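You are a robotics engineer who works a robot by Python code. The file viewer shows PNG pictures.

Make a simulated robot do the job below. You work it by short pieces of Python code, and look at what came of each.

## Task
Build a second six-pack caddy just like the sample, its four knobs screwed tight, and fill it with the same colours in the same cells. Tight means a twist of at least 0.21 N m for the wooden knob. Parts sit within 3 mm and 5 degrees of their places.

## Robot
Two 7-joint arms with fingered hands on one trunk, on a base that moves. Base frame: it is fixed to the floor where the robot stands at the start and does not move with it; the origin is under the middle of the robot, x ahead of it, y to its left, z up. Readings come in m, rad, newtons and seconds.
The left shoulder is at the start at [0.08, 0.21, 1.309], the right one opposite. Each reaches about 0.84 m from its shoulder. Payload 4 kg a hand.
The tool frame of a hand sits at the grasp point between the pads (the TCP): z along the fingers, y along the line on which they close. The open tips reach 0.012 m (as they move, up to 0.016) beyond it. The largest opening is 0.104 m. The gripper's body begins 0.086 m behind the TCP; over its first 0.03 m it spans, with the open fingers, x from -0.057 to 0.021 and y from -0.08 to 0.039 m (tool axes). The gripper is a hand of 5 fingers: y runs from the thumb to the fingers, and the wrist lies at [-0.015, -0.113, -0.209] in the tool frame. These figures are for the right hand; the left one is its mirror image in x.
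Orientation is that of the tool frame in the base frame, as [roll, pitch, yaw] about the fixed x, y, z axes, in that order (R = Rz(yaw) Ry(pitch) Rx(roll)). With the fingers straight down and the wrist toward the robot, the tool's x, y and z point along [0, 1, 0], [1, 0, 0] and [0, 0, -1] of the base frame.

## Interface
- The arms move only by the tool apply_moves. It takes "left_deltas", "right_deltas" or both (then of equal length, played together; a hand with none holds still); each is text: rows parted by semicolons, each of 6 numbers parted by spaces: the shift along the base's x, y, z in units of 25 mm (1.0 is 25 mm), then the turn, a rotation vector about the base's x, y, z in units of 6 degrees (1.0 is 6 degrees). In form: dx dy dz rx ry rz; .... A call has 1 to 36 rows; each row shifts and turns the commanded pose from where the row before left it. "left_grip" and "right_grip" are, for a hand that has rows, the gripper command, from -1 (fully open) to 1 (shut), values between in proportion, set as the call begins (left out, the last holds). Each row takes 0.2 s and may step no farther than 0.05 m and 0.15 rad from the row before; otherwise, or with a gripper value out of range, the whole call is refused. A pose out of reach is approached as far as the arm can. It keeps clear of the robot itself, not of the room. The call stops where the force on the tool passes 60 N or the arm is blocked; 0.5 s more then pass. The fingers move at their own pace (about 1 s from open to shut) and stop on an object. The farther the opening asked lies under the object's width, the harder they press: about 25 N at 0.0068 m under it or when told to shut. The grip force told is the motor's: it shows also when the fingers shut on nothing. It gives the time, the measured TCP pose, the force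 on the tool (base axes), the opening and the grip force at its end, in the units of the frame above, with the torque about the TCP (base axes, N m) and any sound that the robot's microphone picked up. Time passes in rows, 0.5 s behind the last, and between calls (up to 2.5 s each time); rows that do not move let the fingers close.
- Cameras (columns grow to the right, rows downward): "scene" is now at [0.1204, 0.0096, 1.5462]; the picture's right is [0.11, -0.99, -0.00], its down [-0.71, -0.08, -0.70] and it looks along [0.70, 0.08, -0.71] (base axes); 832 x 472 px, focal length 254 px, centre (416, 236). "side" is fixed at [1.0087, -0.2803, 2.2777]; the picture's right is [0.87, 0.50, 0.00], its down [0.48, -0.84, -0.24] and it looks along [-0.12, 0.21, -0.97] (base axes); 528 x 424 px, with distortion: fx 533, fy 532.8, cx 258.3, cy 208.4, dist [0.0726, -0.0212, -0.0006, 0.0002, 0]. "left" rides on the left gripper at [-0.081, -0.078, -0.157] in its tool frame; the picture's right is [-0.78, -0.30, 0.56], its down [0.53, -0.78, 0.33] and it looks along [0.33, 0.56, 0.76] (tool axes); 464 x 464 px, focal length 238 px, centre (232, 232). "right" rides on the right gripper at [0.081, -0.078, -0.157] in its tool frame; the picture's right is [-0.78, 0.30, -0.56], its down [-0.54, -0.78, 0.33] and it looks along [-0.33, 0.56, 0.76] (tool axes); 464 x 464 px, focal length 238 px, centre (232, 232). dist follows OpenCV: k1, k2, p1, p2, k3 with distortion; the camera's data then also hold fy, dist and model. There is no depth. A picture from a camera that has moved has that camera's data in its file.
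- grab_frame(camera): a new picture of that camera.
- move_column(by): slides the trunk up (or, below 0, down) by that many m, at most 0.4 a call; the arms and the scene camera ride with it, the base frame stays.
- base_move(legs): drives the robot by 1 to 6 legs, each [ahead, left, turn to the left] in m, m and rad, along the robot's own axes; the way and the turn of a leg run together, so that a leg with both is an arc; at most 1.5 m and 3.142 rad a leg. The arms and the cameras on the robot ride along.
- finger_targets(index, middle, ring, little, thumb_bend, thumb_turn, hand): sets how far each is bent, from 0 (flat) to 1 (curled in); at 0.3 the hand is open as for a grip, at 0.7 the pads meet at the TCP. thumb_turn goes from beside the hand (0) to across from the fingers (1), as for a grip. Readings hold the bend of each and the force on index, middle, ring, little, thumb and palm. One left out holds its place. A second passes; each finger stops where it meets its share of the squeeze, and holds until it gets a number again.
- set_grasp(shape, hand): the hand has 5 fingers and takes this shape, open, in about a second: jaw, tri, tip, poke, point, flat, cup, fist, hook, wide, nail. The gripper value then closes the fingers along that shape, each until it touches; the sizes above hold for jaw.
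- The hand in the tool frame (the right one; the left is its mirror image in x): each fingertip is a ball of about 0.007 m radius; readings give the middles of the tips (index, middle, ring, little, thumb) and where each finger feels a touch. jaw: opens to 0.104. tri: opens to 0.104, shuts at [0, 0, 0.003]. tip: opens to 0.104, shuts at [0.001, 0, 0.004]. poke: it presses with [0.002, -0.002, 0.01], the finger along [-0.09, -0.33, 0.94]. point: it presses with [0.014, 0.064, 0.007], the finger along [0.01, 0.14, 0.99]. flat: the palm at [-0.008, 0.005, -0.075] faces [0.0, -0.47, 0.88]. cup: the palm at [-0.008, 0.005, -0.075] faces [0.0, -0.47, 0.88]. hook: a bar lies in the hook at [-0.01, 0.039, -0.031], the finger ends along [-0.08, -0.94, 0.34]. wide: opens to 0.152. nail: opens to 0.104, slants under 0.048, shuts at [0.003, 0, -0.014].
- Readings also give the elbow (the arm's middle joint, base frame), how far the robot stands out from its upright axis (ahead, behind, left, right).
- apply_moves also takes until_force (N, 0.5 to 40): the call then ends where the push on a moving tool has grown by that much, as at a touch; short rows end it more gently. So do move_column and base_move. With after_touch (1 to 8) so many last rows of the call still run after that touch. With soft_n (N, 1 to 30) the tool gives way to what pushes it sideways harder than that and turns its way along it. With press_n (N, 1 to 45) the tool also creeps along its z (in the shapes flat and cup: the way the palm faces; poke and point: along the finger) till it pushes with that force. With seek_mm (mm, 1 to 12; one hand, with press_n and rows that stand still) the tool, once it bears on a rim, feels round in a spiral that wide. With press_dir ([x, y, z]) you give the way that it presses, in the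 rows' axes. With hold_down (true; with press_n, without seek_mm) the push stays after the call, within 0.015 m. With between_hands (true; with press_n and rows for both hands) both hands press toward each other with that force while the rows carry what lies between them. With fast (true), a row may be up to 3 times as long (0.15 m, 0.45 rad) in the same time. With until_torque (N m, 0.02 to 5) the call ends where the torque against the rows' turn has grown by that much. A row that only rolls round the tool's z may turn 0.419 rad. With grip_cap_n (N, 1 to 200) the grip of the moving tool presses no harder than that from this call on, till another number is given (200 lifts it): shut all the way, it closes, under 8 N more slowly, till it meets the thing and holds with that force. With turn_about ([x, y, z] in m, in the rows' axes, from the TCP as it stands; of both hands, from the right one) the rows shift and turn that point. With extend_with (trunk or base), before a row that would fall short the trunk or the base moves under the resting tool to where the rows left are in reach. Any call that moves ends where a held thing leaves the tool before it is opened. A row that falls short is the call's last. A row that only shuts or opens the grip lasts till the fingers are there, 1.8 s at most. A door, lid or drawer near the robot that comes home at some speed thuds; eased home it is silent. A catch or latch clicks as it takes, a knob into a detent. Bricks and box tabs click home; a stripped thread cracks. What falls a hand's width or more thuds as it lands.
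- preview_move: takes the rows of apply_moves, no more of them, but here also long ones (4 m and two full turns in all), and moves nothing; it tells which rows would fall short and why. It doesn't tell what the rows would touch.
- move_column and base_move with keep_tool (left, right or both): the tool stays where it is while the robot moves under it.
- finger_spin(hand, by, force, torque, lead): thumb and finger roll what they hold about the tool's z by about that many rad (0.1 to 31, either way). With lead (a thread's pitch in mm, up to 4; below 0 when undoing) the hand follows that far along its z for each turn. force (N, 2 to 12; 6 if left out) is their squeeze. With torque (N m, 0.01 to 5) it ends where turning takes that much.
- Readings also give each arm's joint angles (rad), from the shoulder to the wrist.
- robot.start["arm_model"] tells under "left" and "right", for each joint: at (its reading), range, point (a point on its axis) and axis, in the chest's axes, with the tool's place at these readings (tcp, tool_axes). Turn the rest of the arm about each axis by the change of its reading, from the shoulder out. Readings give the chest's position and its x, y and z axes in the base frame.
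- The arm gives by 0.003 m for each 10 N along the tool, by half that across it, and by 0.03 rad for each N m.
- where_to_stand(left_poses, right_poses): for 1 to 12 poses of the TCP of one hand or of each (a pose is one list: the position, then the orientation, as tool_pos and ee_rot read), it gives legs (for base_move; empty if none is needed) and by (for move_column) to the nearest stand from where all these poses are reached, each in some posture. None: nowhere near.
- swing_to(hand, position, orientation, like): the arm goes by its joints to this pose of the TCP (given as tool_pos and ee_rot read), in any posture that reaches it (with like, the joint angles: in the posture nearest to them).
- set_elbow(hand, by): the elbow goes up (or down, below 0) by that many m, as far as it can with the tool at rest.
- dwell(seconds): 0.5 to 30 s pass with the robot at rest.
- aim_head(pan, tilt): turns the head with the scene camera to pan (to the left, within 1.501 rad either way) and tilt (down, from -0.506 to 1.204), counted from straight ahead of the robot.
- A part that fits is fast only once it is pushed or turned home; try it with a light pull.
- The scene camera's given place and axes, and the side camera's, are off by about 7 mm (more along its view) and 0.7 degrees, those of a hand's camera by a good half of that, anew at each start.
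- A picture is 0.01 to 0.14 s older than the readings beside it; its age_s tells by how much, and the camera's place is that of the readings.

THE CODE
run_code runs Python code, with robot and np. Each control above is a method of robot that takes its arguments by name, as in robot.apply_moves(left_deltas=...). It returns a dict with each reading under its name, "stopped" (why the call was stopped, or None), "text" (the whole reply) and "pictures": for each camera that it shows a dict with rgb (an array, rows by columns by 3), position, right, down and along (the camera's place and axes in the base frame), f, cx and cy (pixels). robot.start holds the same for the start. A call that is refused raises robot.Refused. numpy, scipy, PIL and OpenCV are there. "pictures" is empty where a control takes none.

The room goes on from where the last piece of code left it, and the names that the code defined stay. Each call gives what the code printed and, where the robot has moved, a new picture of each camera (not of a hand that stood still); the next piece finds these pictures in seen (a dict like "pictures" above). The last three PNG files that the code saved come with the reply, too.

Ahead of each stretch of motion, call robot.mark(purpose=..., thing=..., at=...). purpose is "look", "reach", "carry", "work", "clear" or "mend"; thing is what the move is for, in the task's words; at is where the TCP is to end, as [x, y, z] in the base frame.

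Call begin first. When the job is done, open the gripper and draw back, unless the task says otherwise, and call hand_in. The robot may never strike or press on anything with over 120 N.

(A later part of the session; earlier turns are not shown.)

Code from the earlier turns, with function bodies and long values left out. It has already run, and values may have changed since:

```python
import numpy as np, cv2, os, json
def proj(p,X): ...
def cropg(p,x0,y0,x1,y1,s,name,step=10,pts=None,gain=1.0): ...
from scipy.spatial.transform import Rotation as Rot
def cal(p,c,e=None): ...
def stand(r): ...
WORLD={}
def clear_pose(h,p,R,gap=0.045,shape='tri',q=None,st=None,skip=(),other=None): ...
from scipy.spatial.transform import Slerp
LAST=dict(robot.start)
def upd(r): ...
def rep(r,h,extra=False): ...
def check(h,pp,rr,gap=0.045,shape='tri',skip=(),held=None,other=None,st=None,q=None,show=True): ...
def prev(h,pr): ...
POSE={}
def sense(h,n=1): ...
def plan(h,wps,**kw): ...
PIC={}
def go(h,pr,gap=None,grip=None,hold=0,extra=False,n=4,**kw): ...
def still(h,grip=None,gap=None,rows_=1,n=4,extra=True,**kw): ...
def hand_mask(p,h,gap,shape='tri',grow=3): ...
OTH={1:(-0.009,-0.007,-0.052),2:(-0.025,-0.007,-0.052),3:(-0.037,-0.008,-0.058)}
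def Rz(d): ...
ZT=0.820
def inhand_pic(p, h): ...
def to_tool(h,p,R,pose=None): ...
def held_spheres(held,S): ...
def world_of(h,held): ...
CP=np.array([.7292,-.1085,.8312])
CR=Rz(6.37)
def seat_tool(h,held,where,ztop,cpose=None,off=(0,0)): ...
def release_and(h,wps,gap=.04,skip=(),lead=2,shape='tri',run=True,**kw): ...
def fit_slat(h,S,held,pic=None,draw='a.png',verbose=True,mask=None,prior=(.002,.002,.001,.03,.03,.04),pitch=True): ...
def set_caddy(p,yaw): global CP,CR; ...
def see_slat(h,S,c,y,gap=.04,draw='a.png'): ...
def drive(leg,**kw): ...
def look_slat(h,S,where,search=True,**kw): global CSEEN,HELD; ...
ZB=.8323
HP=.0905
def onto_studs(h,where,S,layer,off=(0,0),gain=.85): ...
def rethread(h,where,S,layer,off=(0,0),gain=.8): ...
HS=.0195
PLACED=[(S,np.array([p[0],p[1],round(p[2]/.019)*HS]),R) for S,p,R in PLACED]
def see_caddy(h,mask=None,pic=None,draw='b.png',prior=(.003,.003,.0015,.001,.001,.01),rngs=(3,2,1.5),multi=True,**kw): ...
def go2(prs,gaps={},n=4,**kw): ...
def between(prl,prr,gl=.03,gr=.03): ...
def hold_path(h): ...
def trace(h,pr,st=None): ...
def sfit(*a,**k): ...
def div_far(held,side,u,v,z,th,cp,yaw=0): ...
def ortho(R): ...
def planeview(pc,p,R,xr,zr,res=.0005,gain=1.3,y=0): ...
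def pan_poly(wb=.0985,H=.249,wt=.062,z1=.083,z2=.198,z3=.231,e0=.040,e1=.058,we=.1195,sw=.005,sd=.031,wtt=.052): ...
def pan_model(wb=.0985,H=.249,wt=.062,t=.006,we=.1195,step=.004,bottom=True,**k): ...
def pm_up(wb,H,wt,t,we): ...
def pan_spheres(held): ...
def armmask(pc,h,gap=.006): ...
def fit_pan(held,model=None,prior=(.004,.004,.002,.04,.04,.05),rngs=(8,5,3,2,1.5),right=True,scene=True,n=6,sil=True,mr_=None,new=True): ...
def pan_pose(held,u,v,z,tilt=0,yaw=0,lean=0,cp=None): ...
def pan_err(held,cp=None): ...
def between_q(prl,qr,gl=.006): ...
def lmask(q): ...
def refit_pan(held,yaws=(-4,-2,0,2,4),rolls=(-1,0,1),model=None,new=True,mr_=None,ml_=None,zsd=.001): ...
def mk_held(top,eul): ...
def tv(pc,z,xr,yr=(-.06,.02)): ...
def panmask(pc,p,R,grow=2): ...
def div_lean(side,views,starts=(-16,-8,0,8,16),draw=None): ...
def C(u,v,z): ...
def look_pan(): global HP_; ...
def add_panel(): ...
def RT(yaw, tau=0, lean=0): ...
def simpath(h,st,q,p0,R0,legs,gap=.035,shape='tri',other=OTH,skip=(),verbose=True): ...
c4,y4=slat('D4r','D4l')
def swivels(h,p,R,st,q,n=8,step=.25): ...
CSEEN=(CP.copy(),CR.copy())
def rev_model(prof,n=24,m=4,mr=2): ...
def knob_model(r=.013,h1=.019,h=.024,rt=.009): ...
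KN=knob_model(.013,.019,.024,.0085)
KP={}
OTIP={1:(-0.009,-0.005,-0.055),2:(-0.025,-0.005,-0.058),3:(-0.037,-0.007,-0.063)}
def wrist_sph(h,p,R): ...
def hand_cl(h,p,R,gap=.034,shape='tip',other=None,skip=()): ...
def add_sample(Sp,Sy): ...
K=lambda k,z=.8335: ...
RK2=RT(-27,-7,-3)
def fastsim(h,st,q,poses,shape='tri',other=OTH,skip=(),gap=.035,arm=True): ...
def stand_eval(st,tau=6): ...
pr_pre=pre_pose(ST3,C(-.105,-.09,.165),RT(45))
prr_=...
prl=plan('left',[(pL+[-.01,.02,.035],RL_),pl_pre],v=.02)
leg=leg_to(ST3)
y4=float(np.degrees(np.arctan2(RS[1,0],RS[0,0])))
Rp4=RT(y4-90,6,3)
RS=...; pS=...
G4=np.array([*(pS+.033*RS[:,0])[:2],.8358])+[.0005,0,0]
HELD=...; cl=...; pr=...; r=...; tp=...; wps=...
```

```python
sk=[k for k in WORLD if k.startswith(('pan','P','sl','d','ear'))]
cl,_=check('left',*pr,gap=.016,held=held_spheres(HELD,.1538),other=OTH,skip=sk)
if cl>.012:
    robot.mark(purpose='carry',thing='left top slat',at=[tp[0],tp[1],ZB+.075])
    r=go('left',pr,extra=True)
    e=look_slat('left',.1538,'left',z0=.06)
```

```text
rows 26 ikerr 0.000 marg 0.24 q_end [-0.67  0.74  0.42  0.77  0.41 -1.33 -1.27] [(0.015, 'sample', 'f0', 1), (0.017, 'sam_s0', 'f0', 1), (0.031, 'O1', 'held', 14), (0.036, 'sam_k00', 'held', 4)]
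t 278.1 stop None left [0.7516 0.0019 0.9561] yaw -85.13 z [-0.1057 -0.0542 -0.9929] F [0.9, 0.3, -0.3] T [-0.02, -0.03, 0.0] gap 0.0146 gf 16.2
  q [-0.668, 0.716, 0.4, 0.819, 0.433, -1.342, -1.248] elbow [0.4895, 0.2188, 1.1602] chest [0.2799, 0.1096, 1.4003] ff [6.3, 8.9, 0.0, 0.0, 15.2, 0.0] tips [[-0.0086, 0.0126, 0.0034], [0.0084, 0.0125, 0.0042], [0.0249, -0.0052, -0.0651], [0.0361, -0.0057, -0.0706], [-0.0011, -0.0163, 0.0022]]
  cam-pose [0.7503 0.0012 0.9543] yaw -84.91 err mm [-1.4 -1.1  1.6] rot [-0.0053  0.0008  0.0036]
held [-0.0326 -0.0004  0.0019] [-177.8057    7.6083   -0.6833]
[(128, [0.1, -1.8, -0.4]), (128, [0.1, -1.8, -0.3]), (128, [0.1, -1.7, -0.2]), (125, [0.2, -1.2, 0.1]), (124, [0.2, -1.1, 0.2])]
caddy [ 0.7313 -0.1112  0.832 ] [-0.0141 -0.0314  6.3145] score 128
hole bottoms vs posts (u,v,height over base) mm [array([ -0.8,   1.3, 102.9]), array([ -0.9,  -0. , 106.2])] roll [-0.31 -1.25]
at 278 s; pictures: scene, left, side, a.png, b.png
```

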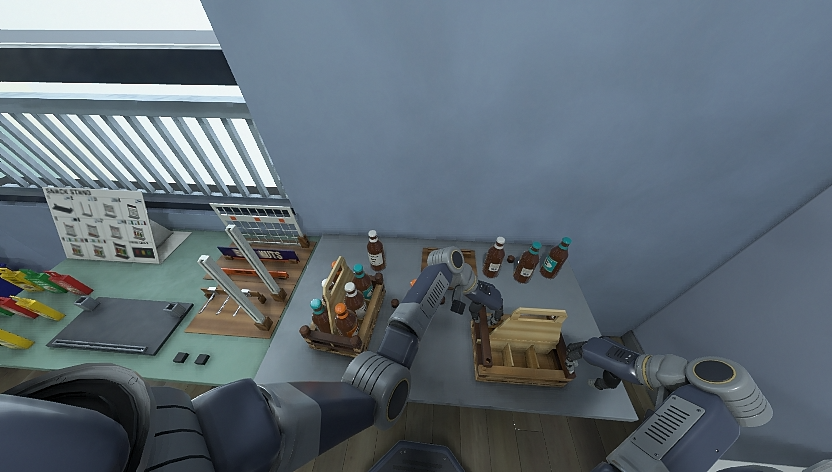

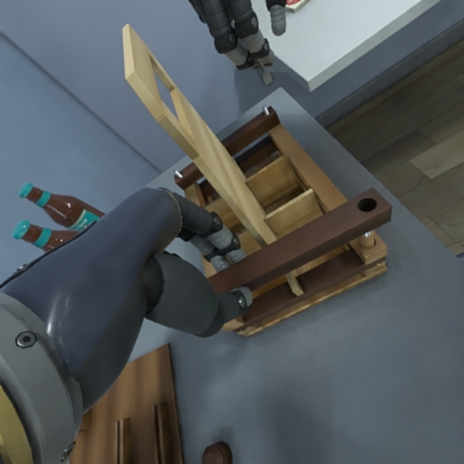

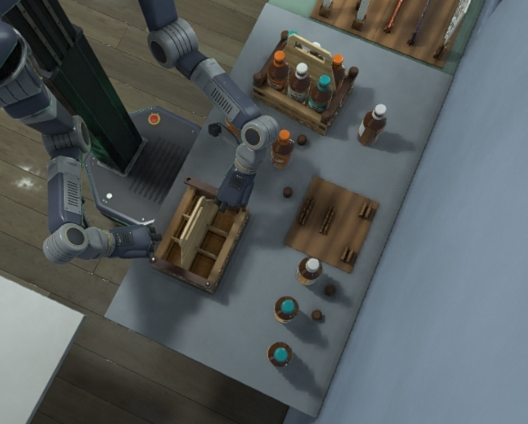

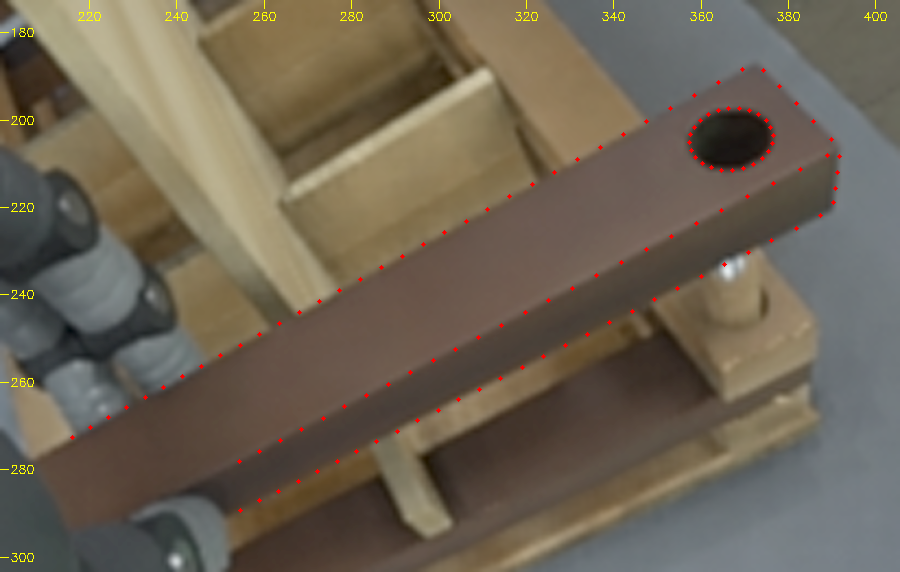

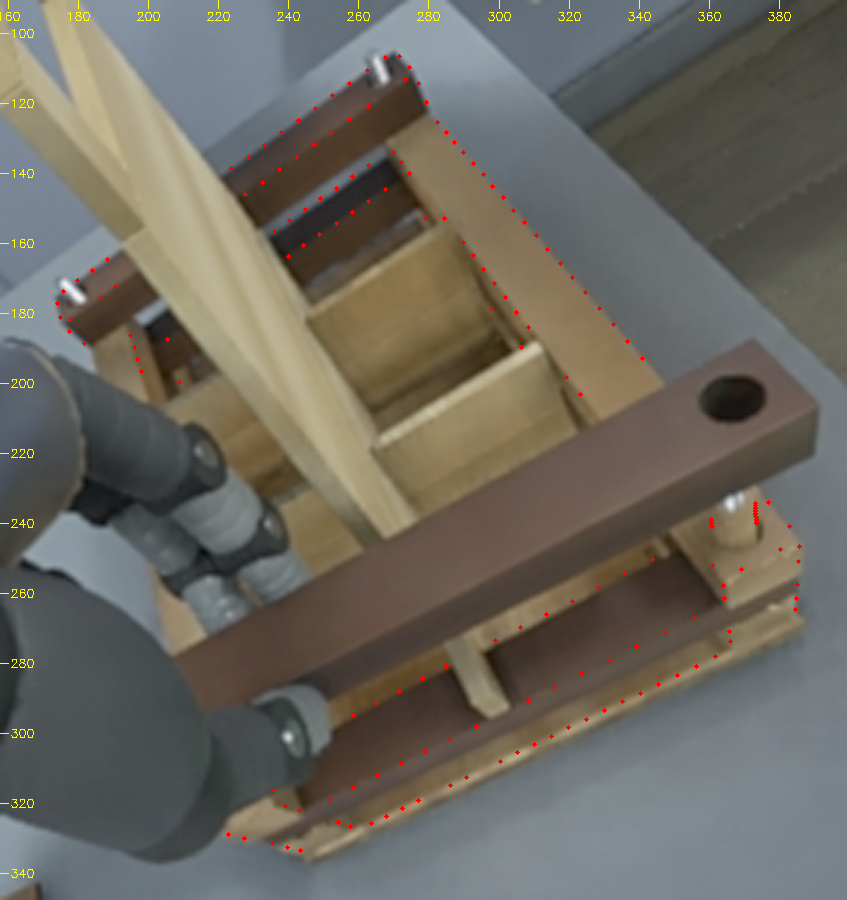

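```python
robot.mark(purpose='carry',thing='left top slat',at=[.752,.0005,ZB+.075])
ok=onto_studs('left','left',.1538,3);print(ok)
if ok:
    ok=rethread('left','left',.1538,3);print(ok,LAST['left_finger forces'])
```

```text
t 280.0 stop None left [0.7515 0.0016 0.9315] yaw -84.67 z [-0.1266 -0.0499 -0.9907] F [-0.4, 0.1, -0.4] T [0.01, 0.01, -0.02] gap 0.0146 gf 16.0
  cam-pose [0.7521 0.0004 0.9317] yaw -84.59 err mm [ 0.7 -0.5  0.1] rot [ 0.0023 -0.0022 -0.0039]
held [-0.0327 -0.0006  0.0015] [-177.1202    7.9117   -0.8593]
caddy [ 0.7311 -0.1118  0.8323] [ 0.0387 -0.05    6.2974] score 109
hole bottoms vs posts (u,v,height over base) mm [array([ 0.8,  0.8, 82. ]), array([ 0.8,  0.8, 83. ])] roll [ 0.82 -0.44]
True
hole bottoms vs posts (u,v,height over base) mm [array([ 0.8,  0.8, 82. ]), array([ 0.8,  0.8, 83. ])] roll [ 0.82 -0.44]
t 282.7 stop stopped in row 10 (left hand): the force on the tool changed by as much as was asked; the commanded pose now lies on the row's line, as far along as the tool got left [0.7515 0.0018 0.9062] yaw -84.59 z [-0.1311 -0.0662 -0.9892] F [-0.4, 0.4, -0.1] T [0.02, -0.03, 0.01] gap 0.0147 gf 15.5
  cam-pose [0.7529 0.0003 0.9064] yaw -84.62 err mm [1.3 0.4 3.1] rot [-0.0027 -0.0003 -0.0012]
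held [-0.0325 -0.001   0.0012] [-177.0571    8.0842   -0.8597]
caddy [ 0.7323 -0.1084  0.8333] [ 0.0134 -0.0154  6.1154] score 104
hole bottoms vs posts (u,v,height over base) mm [array([-0.2, -2.7, 56.5]), array([-0.2, -2.4, 56.9])] roll [-0.09 -0.17]
True [6.3, 8.7, 0.0, 0.0, 15.7, 0.0]
at 283 s; pictures: scene, left, side, a.png, b.png
```

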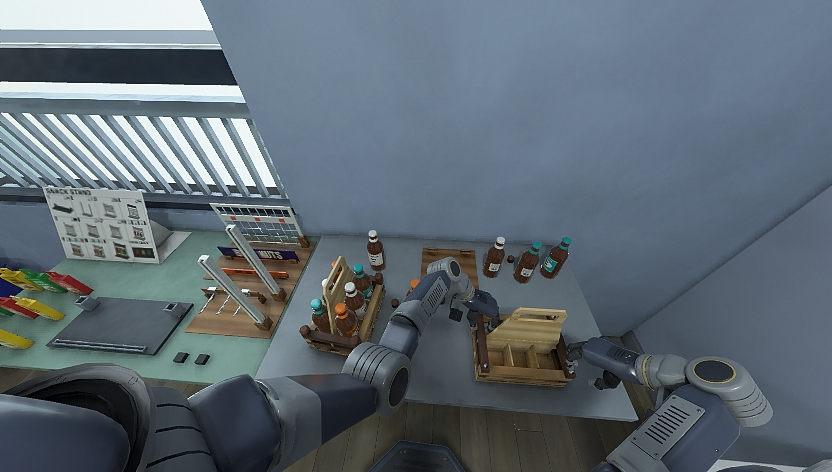

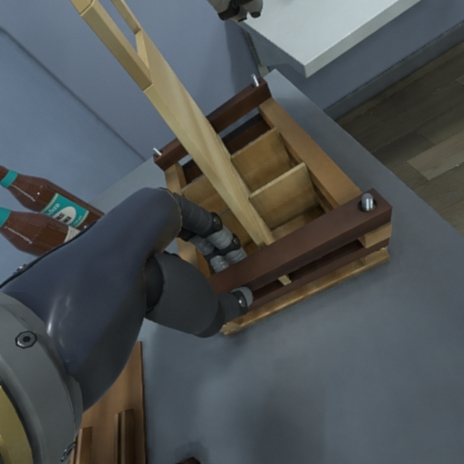

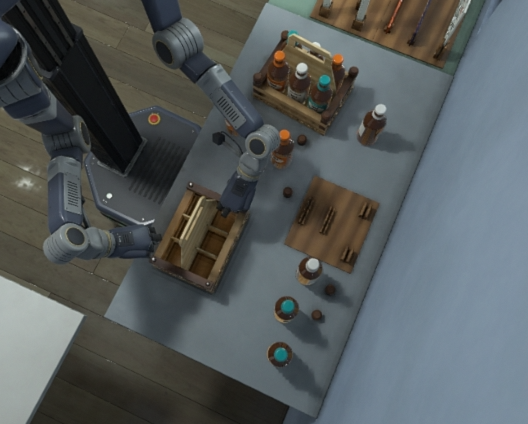

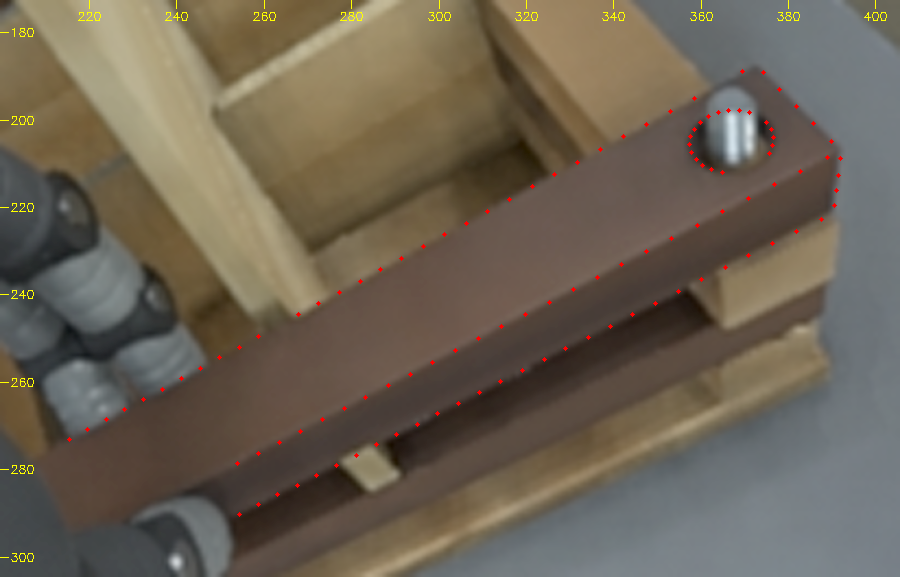

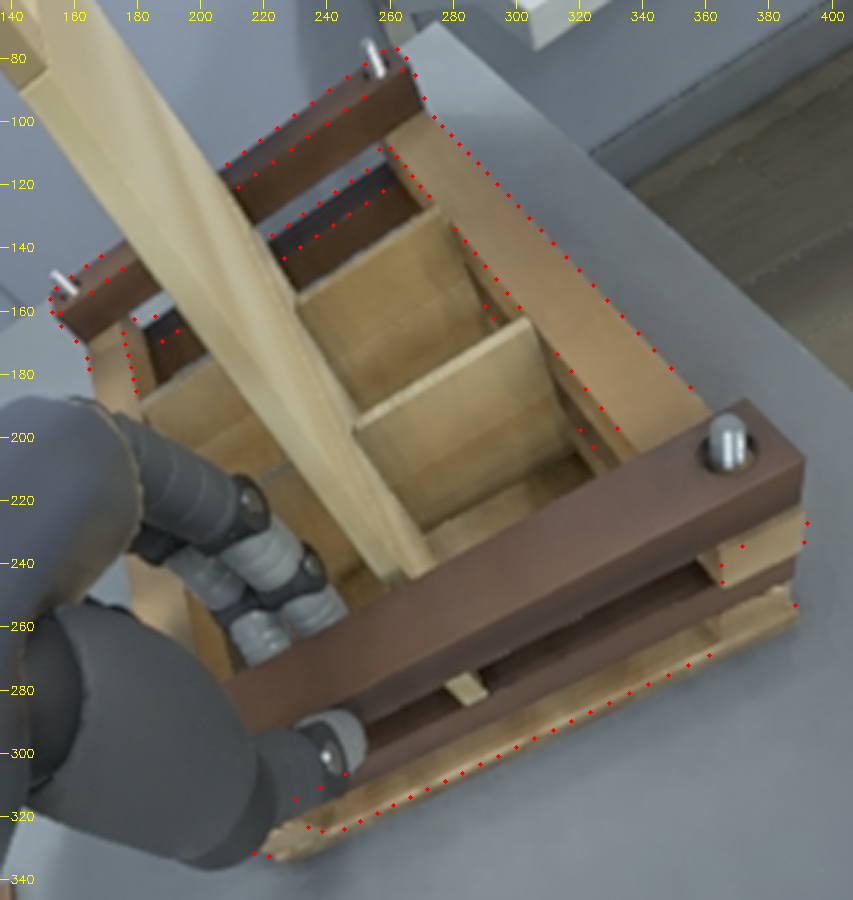

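```python
set_caddy(np.array([.7314,-.1105,.8323]),6.1);add_panel();CSEEN=(CP.copy(),CR.copy())
PLACED.append((.1538,np.array([0,.11,4*HS]),np.eye(3)));WORLD['sl7']=('box',C(0,.11,3.5*HS),np.radians(6.1),np.array([.087,.01,.00975]))
for k in KP: WORLD[k]=('rev',np.array([*KP[k][:2],ZT]),np.array([[.013,0],[.013,.019],[.0085,.024],[0,.024]]))
pL,RL_=POSE['left'];sl_=Slerp([0,1],Rot.from_matrix([RL_,RK2]))
prl,cll=release_and('left',[(pL+[.002,.004,.04],RL_,.015),(pL+[.01,.05,.125],sl_(.15).as_matrix()),(K('K2',1.055)+[-.02,-.09,0],sl_(.7).as_matrix()),(K('K2',1.05)+[-.005,0,0],RK2)],gap=.03,v=.035,w=.11,skip=('sl7',),blend=.02)
sense('right');pR,RR_=POSE['right'];RK1=RT(40)
prr_=plan('right',[(C(-.10,.06,.165),RT(42)),(C(-.06,.17,.165),RK1),(K('K1',.975)+[-.06,0,0],RK1),(K('K1',.92),RK1,.025),(K('K1',.872),RK1,.015)],v=.035,blend=.025)
check('right',*prr_,gap=.04,shape='tip',other=OTIP)
lag=8;prr_l=(np.vstack([np.tile(prr_[0][0],(lag,1)),prr_[0]]),Rot.from_quat(np.vstack([np.tile(prr_[1][0].as_quat(),(lag,1)),prr_[1].as_quat()])))
between(prl,prr_l,.03,.04);prev('left',prl);prev('right',prr_);print(len(prl[0]),len(prr_l[0]))
```

```text
rows 16 ikerr 0.000 marg 0.46 q_end [-0.45  0.52  0.52  1.52  0.   -1.42 -0.67] [(0.016, 'pan0', 'f0', 1), (0.016, 'pan1', 'f0', 1), (0.016, 'pan2', 'f0', 1), (0.017, 'pan3', 'f0', 1)]
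rows 21 ikerr 0.000 marg 0.21 q_end [-0.02  0.62 -0.53  0.73  0.55 -0.67 -0.39] [(0.013, 'pan5', 'fore', 21), (0.024, 'K1', 'f0', 21), (0.029, 'rack', 'f0', 21), (0.032, 'O2', 'f0', 13)]
between arms 0.075
every row is in reach
right hand would fall short: row 11, 12, 13, 14, 15, 16, 17 (row 11: the arm would meet the other arm; short by 0.026 m and 0.0 rad; the last pose is in reach with the trunk moved by -0.15 m; with extend_with the robot looks for a place from which the rows are in reach)
19 30
at 283 s; pictures: scene, side
```

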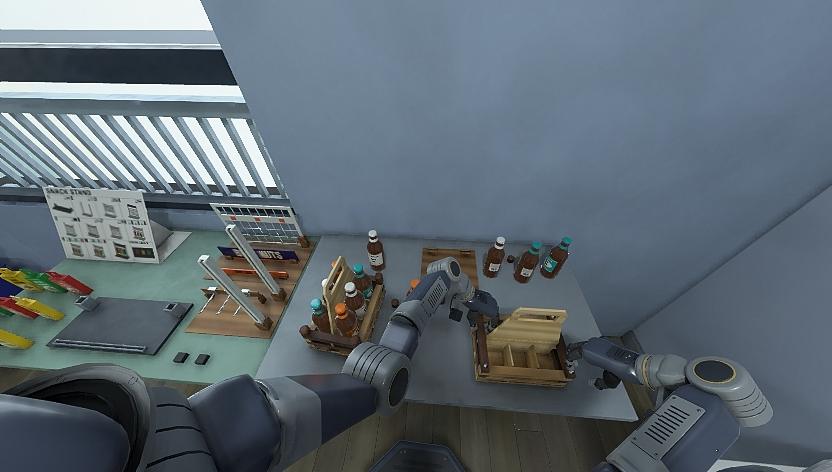

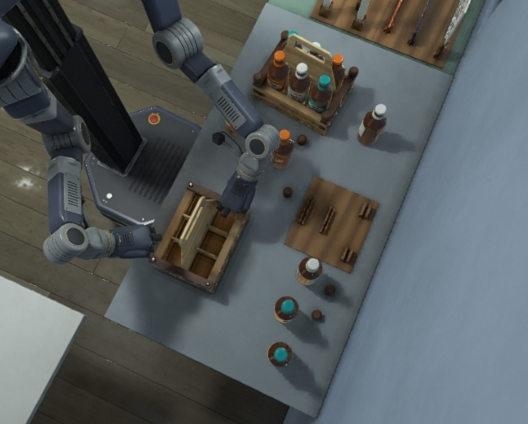

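```python
robot.mark(purpose='clear',thing='left top slat',at=list(prl[0][-1]))
r=go('left',prl,gap=.03,extra=True)
robot.mark(purpose='reach',thing='first knob',at=list(K('K1')))
print(clear_pose('right',*sense('right') and POSE['right'],.104,'tip',None,None,(),None)[:2])
r=upd(robot.set_grasp(shape='tip',hand='right'));POSE.clear();rep(r,'right',True)
sense('right');sense('left')
RK1=RT(31)
prr_=plan('right',[(C(-.10,.06,.165),RT(38)),(C(-.06,.17,.165),RK1),(K('K1',.975)+[-.06,0,0],RK1),(K('K1',.92),RK1,.025),(K('K1',.872),RK1,.015)],v=.035,blend=.025)
check('right',*prr_,gap=.04,shape='tip',other=OTIP);between(hold_path('left'),prr_,.03,.04);prev('right',prr_)
```

```text
t 288.4 stop None left [0.8225 0.2849 1.05  ] yaw -26.93 z [ 0.0069  0.1343 -0.9909] F [-0.6, 0.9, -1.2] T [-0.01, 0.02, 0.02] gap 0.0314 gf 0.0
  q [-0.435, 0.515, 0.494, 1.531, 0.005, -1.433, -0.653] elbow [0.4623, 0.2699, 1.1288] chest [0.28, 0.1095, 1.3992] ff [0.0, 0.1, 0.0, 0.0, 0.0, 0.0] tips [[-0.0098, 0.0218, 0.0043], [0.0082, 0.0227, 0.0046], [0.0252, -0.0073, -0.0545], [0.0362, -0.0077, -0.0613], [0.0001, -0.0221, 0.003]]
  cam-pose [0.8231 0.2844 1.051 ] yaw -26.83 err mm [ 0.1 -0.5  1. ] rot [ 0.0032 -0.0002  0.0029]
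[(0.023, 'pan4', 'f3'), (0.024, 'pan3', 'f3')]
t 289.2 stop None right [ 0.6366 -0.2099  0.9956] yaw 45.22 z [-0.0053 -0.0068 -1.    ] F [-0.5, 0.0, -0.4] T [0.0, 0.02, -0.04] gap 0.0971 gf 0.0
  q [0.677, 0.082, 0.216, 1.791, 0.648, -1.836, -1.428] elbow [0.3769, -0.0933, 1.0968] chest [0.28, 0.1095, 1.3992] ff [0.1, 0.0, 0.0, 0.0, 0.1, 0.1] tips [[0.0012, 0.0572, 0.0031], [-0.0086, -0.0027, -0.0452], [-0.0251, -0.0071, -0.0551], [-0.0375, -0.0075, -0.0618], [-0.0003, -0.0594, 0.002]]
rows 21 ikerr 0.000 marg 0.21 q_end [-0.01  0.6  -0.63  0.78  0.38 -0.66 -0.04] [(0.022, 'pan5', 'fore', 21), (0.024, 'K1', 'f0', 21), (0.026, 'rack', 'f0', 21), (0.038, 'O2', 'f0', 13)]
between arms 0.061
every row is in reach
at 289 s; pictures: scene, right, left, side
```

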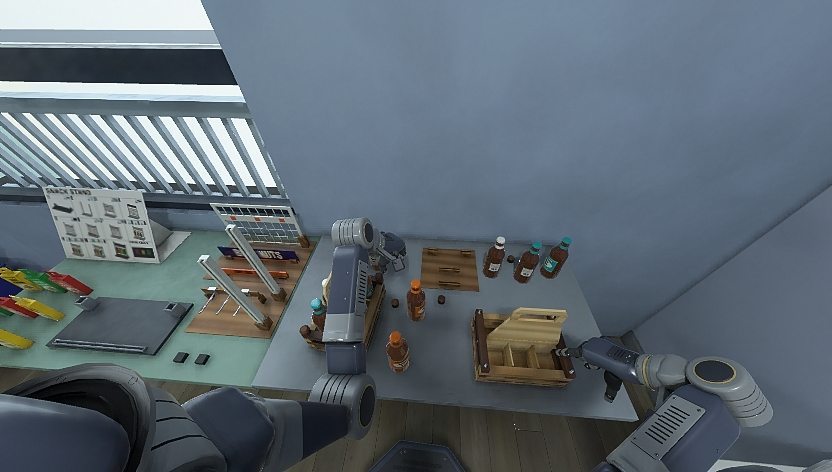

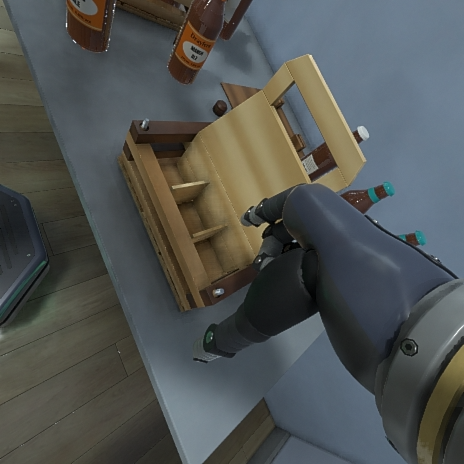

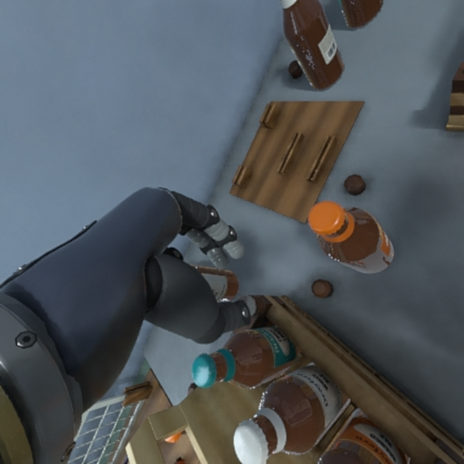

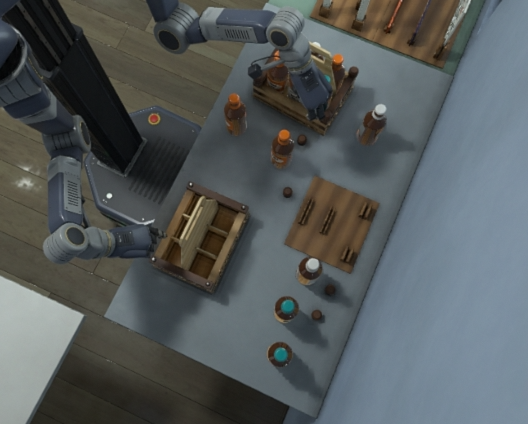

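```python
OTIP={1:(-0.0086,-0.003,-0.045),2:(-0.025,-0.007,-0.055),3:(-0.0375,-0.0075,-0.062)}
CS2=see_caddy('right',z0=.08,mask=hand_mask(PIC['right'],'right',.1),draw='b.png') if 'right' in PIC else None
robot.mark(purpose='reach',thing='first knob',at=list(K('K1')))
r=go('right',prr_,gap=.04,extra=True)
def see_knob(h,k,gap=.04,draw='a.png',mask=None):
    pc=cal(PIC[h],h);mk=tipmask(h) if mask is None else mask
    p,R,_=sfit([(pc,mk)],KN,KP[k],np.eye(3),prior=(.003,.003,.0005,.0001,.0001,.0001),rngs=(5,3,2,1.5),draw=[draw]);print(k,p,'was',KP[k]);return p
def tipmask(h):
    pc=inhand_pic(PIC[h],h);m=np.zeros((464,464),np.uint8);tips=np.array(LAST[h+'_fingertips']);s=1 if h=='right' else -1
    for t,mid in((tips[0],np.array([s*.007,.034+.42*tips[0][1],-.035])),(tips[4],np.array([s*.003,-.028+.36*tips[4][1],-.04]))):
        for k,q in enumerate(np.linspace(t,mid,8)):
            uv=proj(pc,q[None])[0];d=(q-pc['position'])@pc['along'];cv2.circle(m,(int(round(uv[0])),int(round(uv[1]))),int(238*(.0078+.0005*k)/d)+1,1,-1)
    return m>0
pK=see_knob('right','K1')
```

```text
[(110, [3.6, -1.2, -8.3]), (99, [-0.7, 0.4, -0.6]), (99, [-0.7, 0.3, -0.6]), (98, [-0.6, 0.4, -0.8]), (98, [-0.5, 0.4, -0.9])]
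caddy [ 0.7352 -0.1118  0.8238] [-0.0098 -0.0797  6.0252] score 110
t 293.8 stop None right [0.8698 0.1284 0.8727] yaw 30.95 z [-0.0005  0.002  -1.    ] F [-0.2, -0.3, -0.1] T [-0.01, 0.0, 0.01] gap 0.0407 gf 0.1
  q [-0.01, 0.583, -0.595, 0.803, 0.358, -0.668, -0.051] elbow [0.5193, -0.0934, 1.139] chest [0.2786, 0.1105, 1.3996] ff [0.0, 0.0, 0.0, 0.1, 0.0, 0.0] tips [[0.0, 0.0264, 0.0042], [-0.0094, -0.0044, -0.0468], [-0.0251, -0.0071, -0.0551], [-0.0361, -0.0082, -0.0619], [0.001, -0.0275, 0.0035]]
  cam-pose [0.8696 0.128  0.8732] yaw 30.90 err mm [0.3 0.9 1.2] rot [ 0.0015  0.0001 -0.0017]
fit n 50 med 0.20 d [-0.0002  0.0004  0.0004  0.      0.      0.    ] sd [0.0003 0.0002 0.0005 0.0001 0.0001 0.0001]
K1 [0.8691 0.1275 0.821 ] was [0.8693 0.1271 0.8205]
at 294 s; pictures: scene, right, side, b.png, a.png
```

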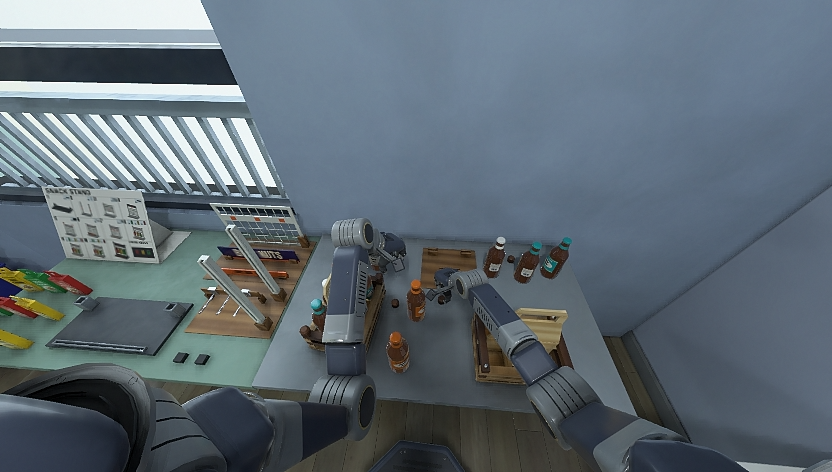

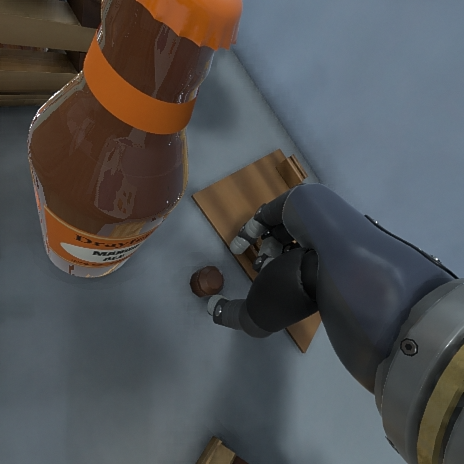

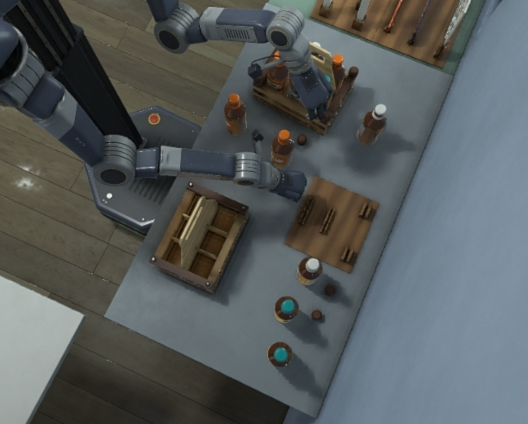

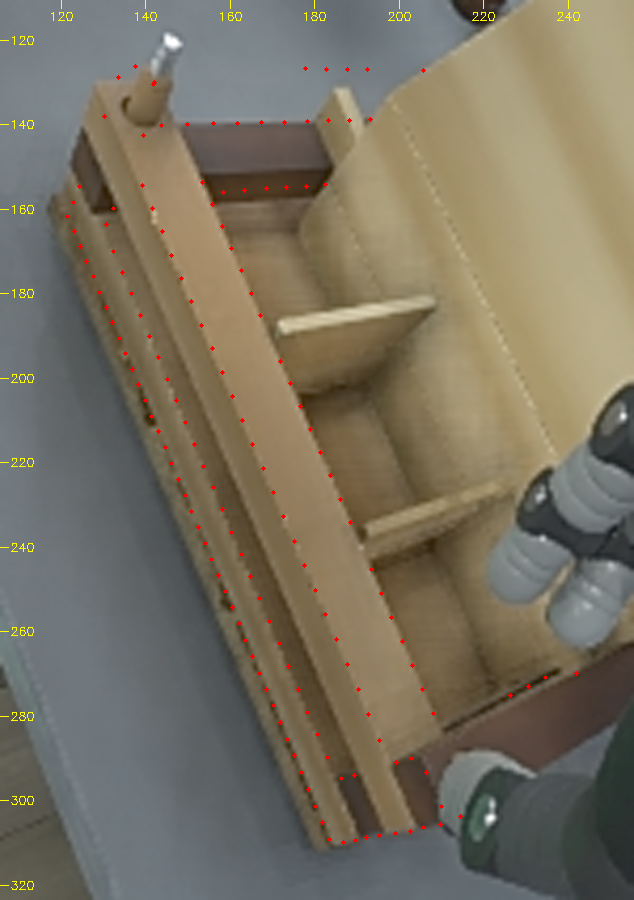

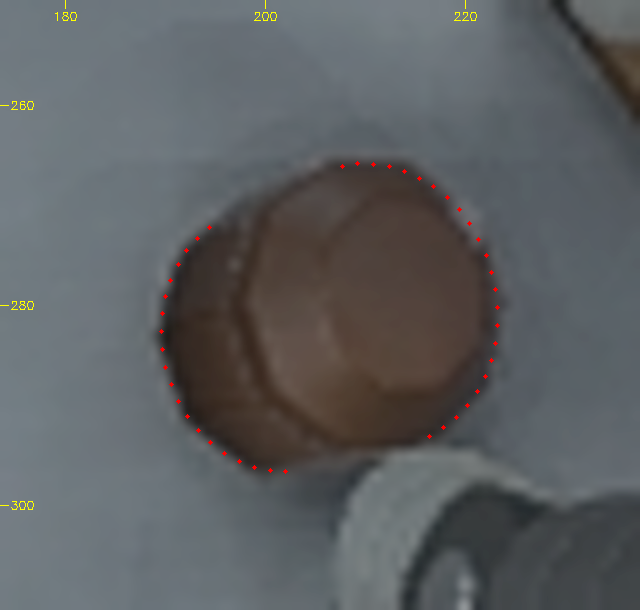

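```python
KP['K1']=(pK+KP['K1'])/2
def knob_tcp(kp,R,dz=.0108): return np.array([kp[0],kp[1],ZT+dz])-R@[0,-.0008,.0036]
g=knob_tcp(KP['K1'],RK1);print(g)
robot.mark(purpose='reach',thing='first knob',at=list(g))
pr=plan('right',[(g,RK1)],v=.005,acc=1);check('right',*pr,gap=.04,shape='tip',other=OTIP,skip=('K1',))
r=go('right',pr,until_force=2.5)
def fit_knob(h,held,prior=(.003,.003,.002,.03,.06,.0001),draw='a.png',rngs=(5,3,2,1.5)):
    p,R,_=sfit([(inhand_pic(PIC[h],h),tipmask(h)|pmask2(h))],KNc,held[0]+held[1]@[0,0,.0108],held[1],prior=prior,rngs=rngs,draw=[draw]);p=p-R@[0,0,.0108]
    print('held knob bottom',p,'axis',R[:,2]);return p,R
KNc=[KN[0]-[0,0,.0108]]+list(KN[1:])
def pmask2(h): return np.zeros((464,464),bool)
if not r['stopped']:
    h0=to_tool('right',np.array([*KP['K1'][:2],ZT]),POSE['right'][1]@Rot.from_euler('x',180,degrees=True).as_matrix());print(h0[0])
    r=still('right',grip=1,grip_cap_n=8,n=6);print(LAST['right_touch'])
    HK=fit_knob('right',h0)
    cropg(PIC['right'],190,220,290,320,8,'b.png',10,gain=1.5)
```

```text
[0.8699 0.1277 0.8344]
rows 9 ikerr 0.000 marg 0.54 q_end [-0.08  0.64 -0.59  0.57  0.45 -0.51 -0.11] [(0.01, 'rack', 'f0', 9), (0.023, 'pan5', 'fore', 1), (0.032, 'pan4', 'fore', 9), (0.036, 'O2', 'cam', 6)]
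t 296.0 stop None right [0.8683 0.128  0.8327] yaw 30.95 z [-0.0005  0.002  -1.    ] F [-0.6, -0.4, -0.8] T [-0.03, 0.0, 0.03] gap 0.0407 gf 0.1
  cam-pose [0.8695 0.1274 0.8335] yaw 30.92 err mm [-0.4 -0.3 -0.9] rot [ 0.      0.0012 -0.0014]
[ 0.0001 -0.0003  0.0135]
t 297.3 stop None right [0.8683 0.1279 0.8328] yaw 30.95 z [-0.0005  0.002  -1.    ] F [-0.2, 0.3, 0.8] T [0.0, -0.03, 0.01] gap 0.0243 gf 8.4
  q [-0.068, 0.618, -0.588, 0.604, 0.424, -0.515, -0.099] elbow [0.5298, -0.0821, 1.1449] chest [0.2785, 0.1105, 1.3996] ff [4.9, 0.0, 0.1, 0.0, 4.8, 0.1] tips [[0.0013, 0.0195, 0.0046], [-0.0087, -0.0044, -0.0492], [-0.0245, -0.0071, -0.0573], [-0.0353, -0.0083, -0.0624], [0.0002, -0.0194, 0.0033]]
  cam-pose [0.8695 0.1273 0.8336] yaw 30.90
[[0.0009, 0.0132, 0.0038], None, None, None, [-0.0005, -0.0132, 0.0031]]
fit n 30 med 0.15 d [ 0.0002 -0.0004 -0.     -0.0061 -0.0337  0.    ] sd [0.0007 0.0006 0.0013 0.0269 0.0353 0.0001]
held knob bottom [0.0006 0.0002 0.0135] axis [-0.0337 -0.0061 -0.9994]
at 297 s; pictures: scene, right, side, a.png, b.png
```

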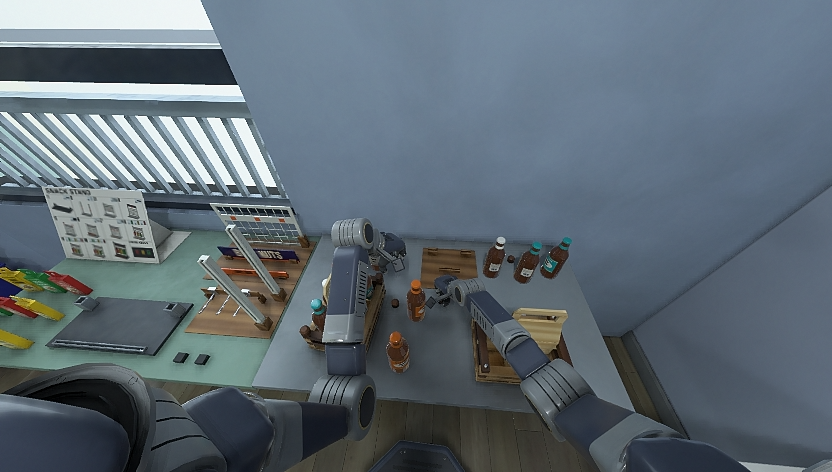

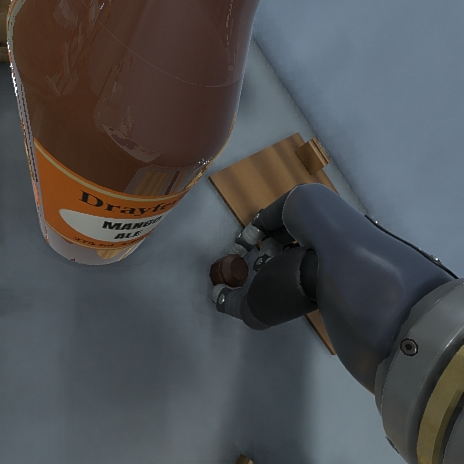

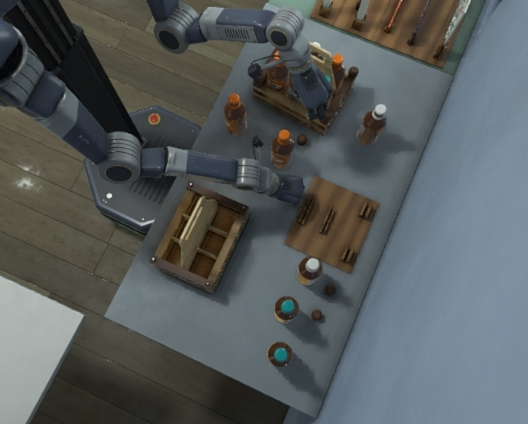

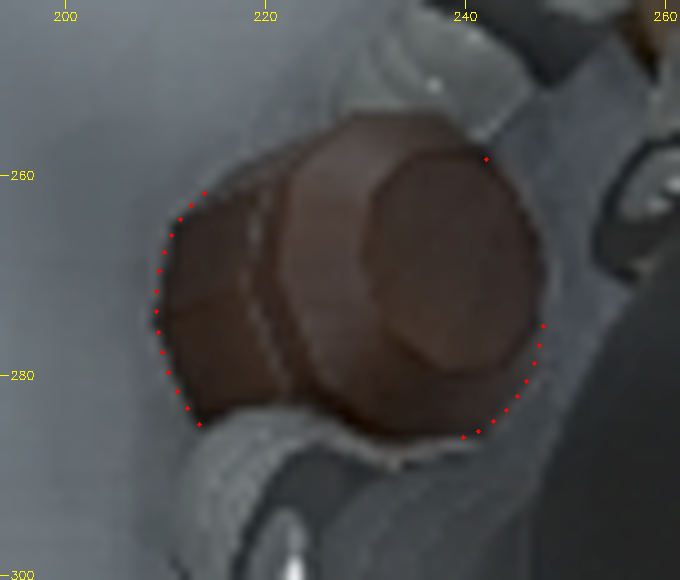

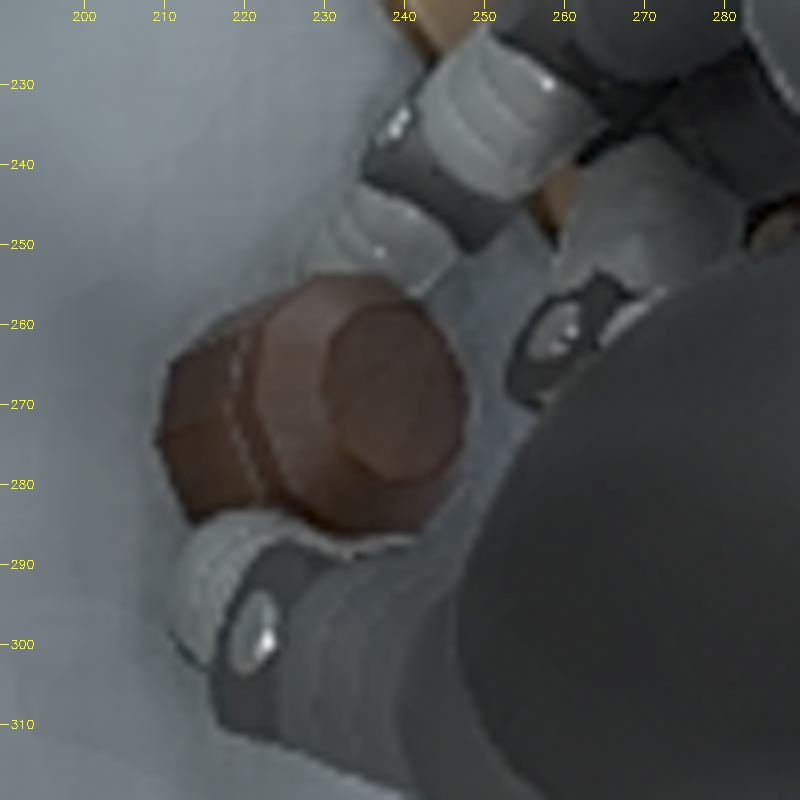

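```python
KREF={'right':PIC['right']['rgb'].copy()}
WORLD.pop('K1');HK=(np.array([0.0004,0.0,0.0135]),Rot.from_euler('x',180,degrees=True).as_matrix())
def ksph(held): return (held[0]+held[1]@[0,0,.012])[None],np.array([.016])
RPr=RT(45)
for y_ in(-15,15,45,75,105): print(y_,hand_cl('right',C(-.0769,-.11,.092),RT(y_),skip=('Pnr','sl6','sl4'))[0],end='; ')
p,R=POSE['right'];tp=C(-.0769,-.11,HP+.030+.0135)
pr=plan('right',[(p+[0,0,.05],R,.02),(K('K1',.97)+[-.05,0,0],R),(C(-.06,.17,.16),RT(34)),(C(-.105,.04,.155),RT(40)),(tp+[-.004,.005,.018],RPr,.025),(tp,RPr,.012)],v=.035,blend=.025)
cl,_=check('right',*pr,gap=.026,shape='tip',other=OTIP,held=ksph(HK));between(hold_path('left'),pr,.03,.03);prev('right',pr)
if cl>.01:
    robot.mark(purpose='carry',thing='first knob',at=list(C(-.0769,-.11,HP+.0135)))
    r=go('right',pr,extra=True,n=8)
    cropg(PIC['right'],150,220,290,340,7,'b.png',10,gain=1.6)
    HK2=fit_knob('right',HK)
```

```text
-15 (0.029, 'pan1', 'f0'); 15 (0.023, 'pan1', 'f0'); 45 (0.031, 'pan2', 'f1'); 75 (0.019, 'pan2', 'f3'); 105 (0.02, 'pan3', 'palm'); rows 24 ikerr 0.000 marg 0.25 q_end [ 0.71  0.16  0.16  1.59  0.63 -1.73 -1.47] [(0.017, 'rack', 'f0', 1), (0.022, 'pan5', 'fore', 2), (0.026, 'Pnr', 'held', 24), (0.033, 'pan4', 'f3', 20)]
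between arms 0.067
every row is in reach
t 302.5 stop None right [ 0.6658 -0.2271  0.9648] yaw 45.33 z [ 0.0003 -0.0025 -1.    ] F [0.0, -0.3, 0.1] T [-0.03, -0.01, -0.02] gap 0.0241 gf 8.3
  q [0.677, 0.161, 0.201, 1.6, 0.623, -1.738, -1.491] elbow [0.3963, -0.1075, 1.1018] chest [0.2782, 0.1093, 1.3992] ff [6.7, 0.1, 0.0, 0.0, 6.7, 0.0] tips [[0.0003, 0.0184, 0.0039], [-0.0102, -0.0016, -0.0592], [-0.0256, -0.0035, -0.0662], [-0.0376, -0.006, -0.0703], [-0.0014, -0.018, 0.0016]]
  cam-pose [ 0.6668 -0.2277  0.9662] yaw 45.42 err mm [ 0.2  0.4 -0.1] rot [-0.0036 -0.0022  0.0073]
fit n 27 med 0.16 d [-0.0001  0.001   0.0019  0.0019 -0.014  -0.    ] sd [0.0007 0.0006 0.0012 0.0283 0.0349 0.0001]
held knob bottom [ 0.0005 -0.001   0.0116] axis [-0.014   0.0019 -0.9999]
at 303 s; pictures: scene, right, side, b.png, a.png
```

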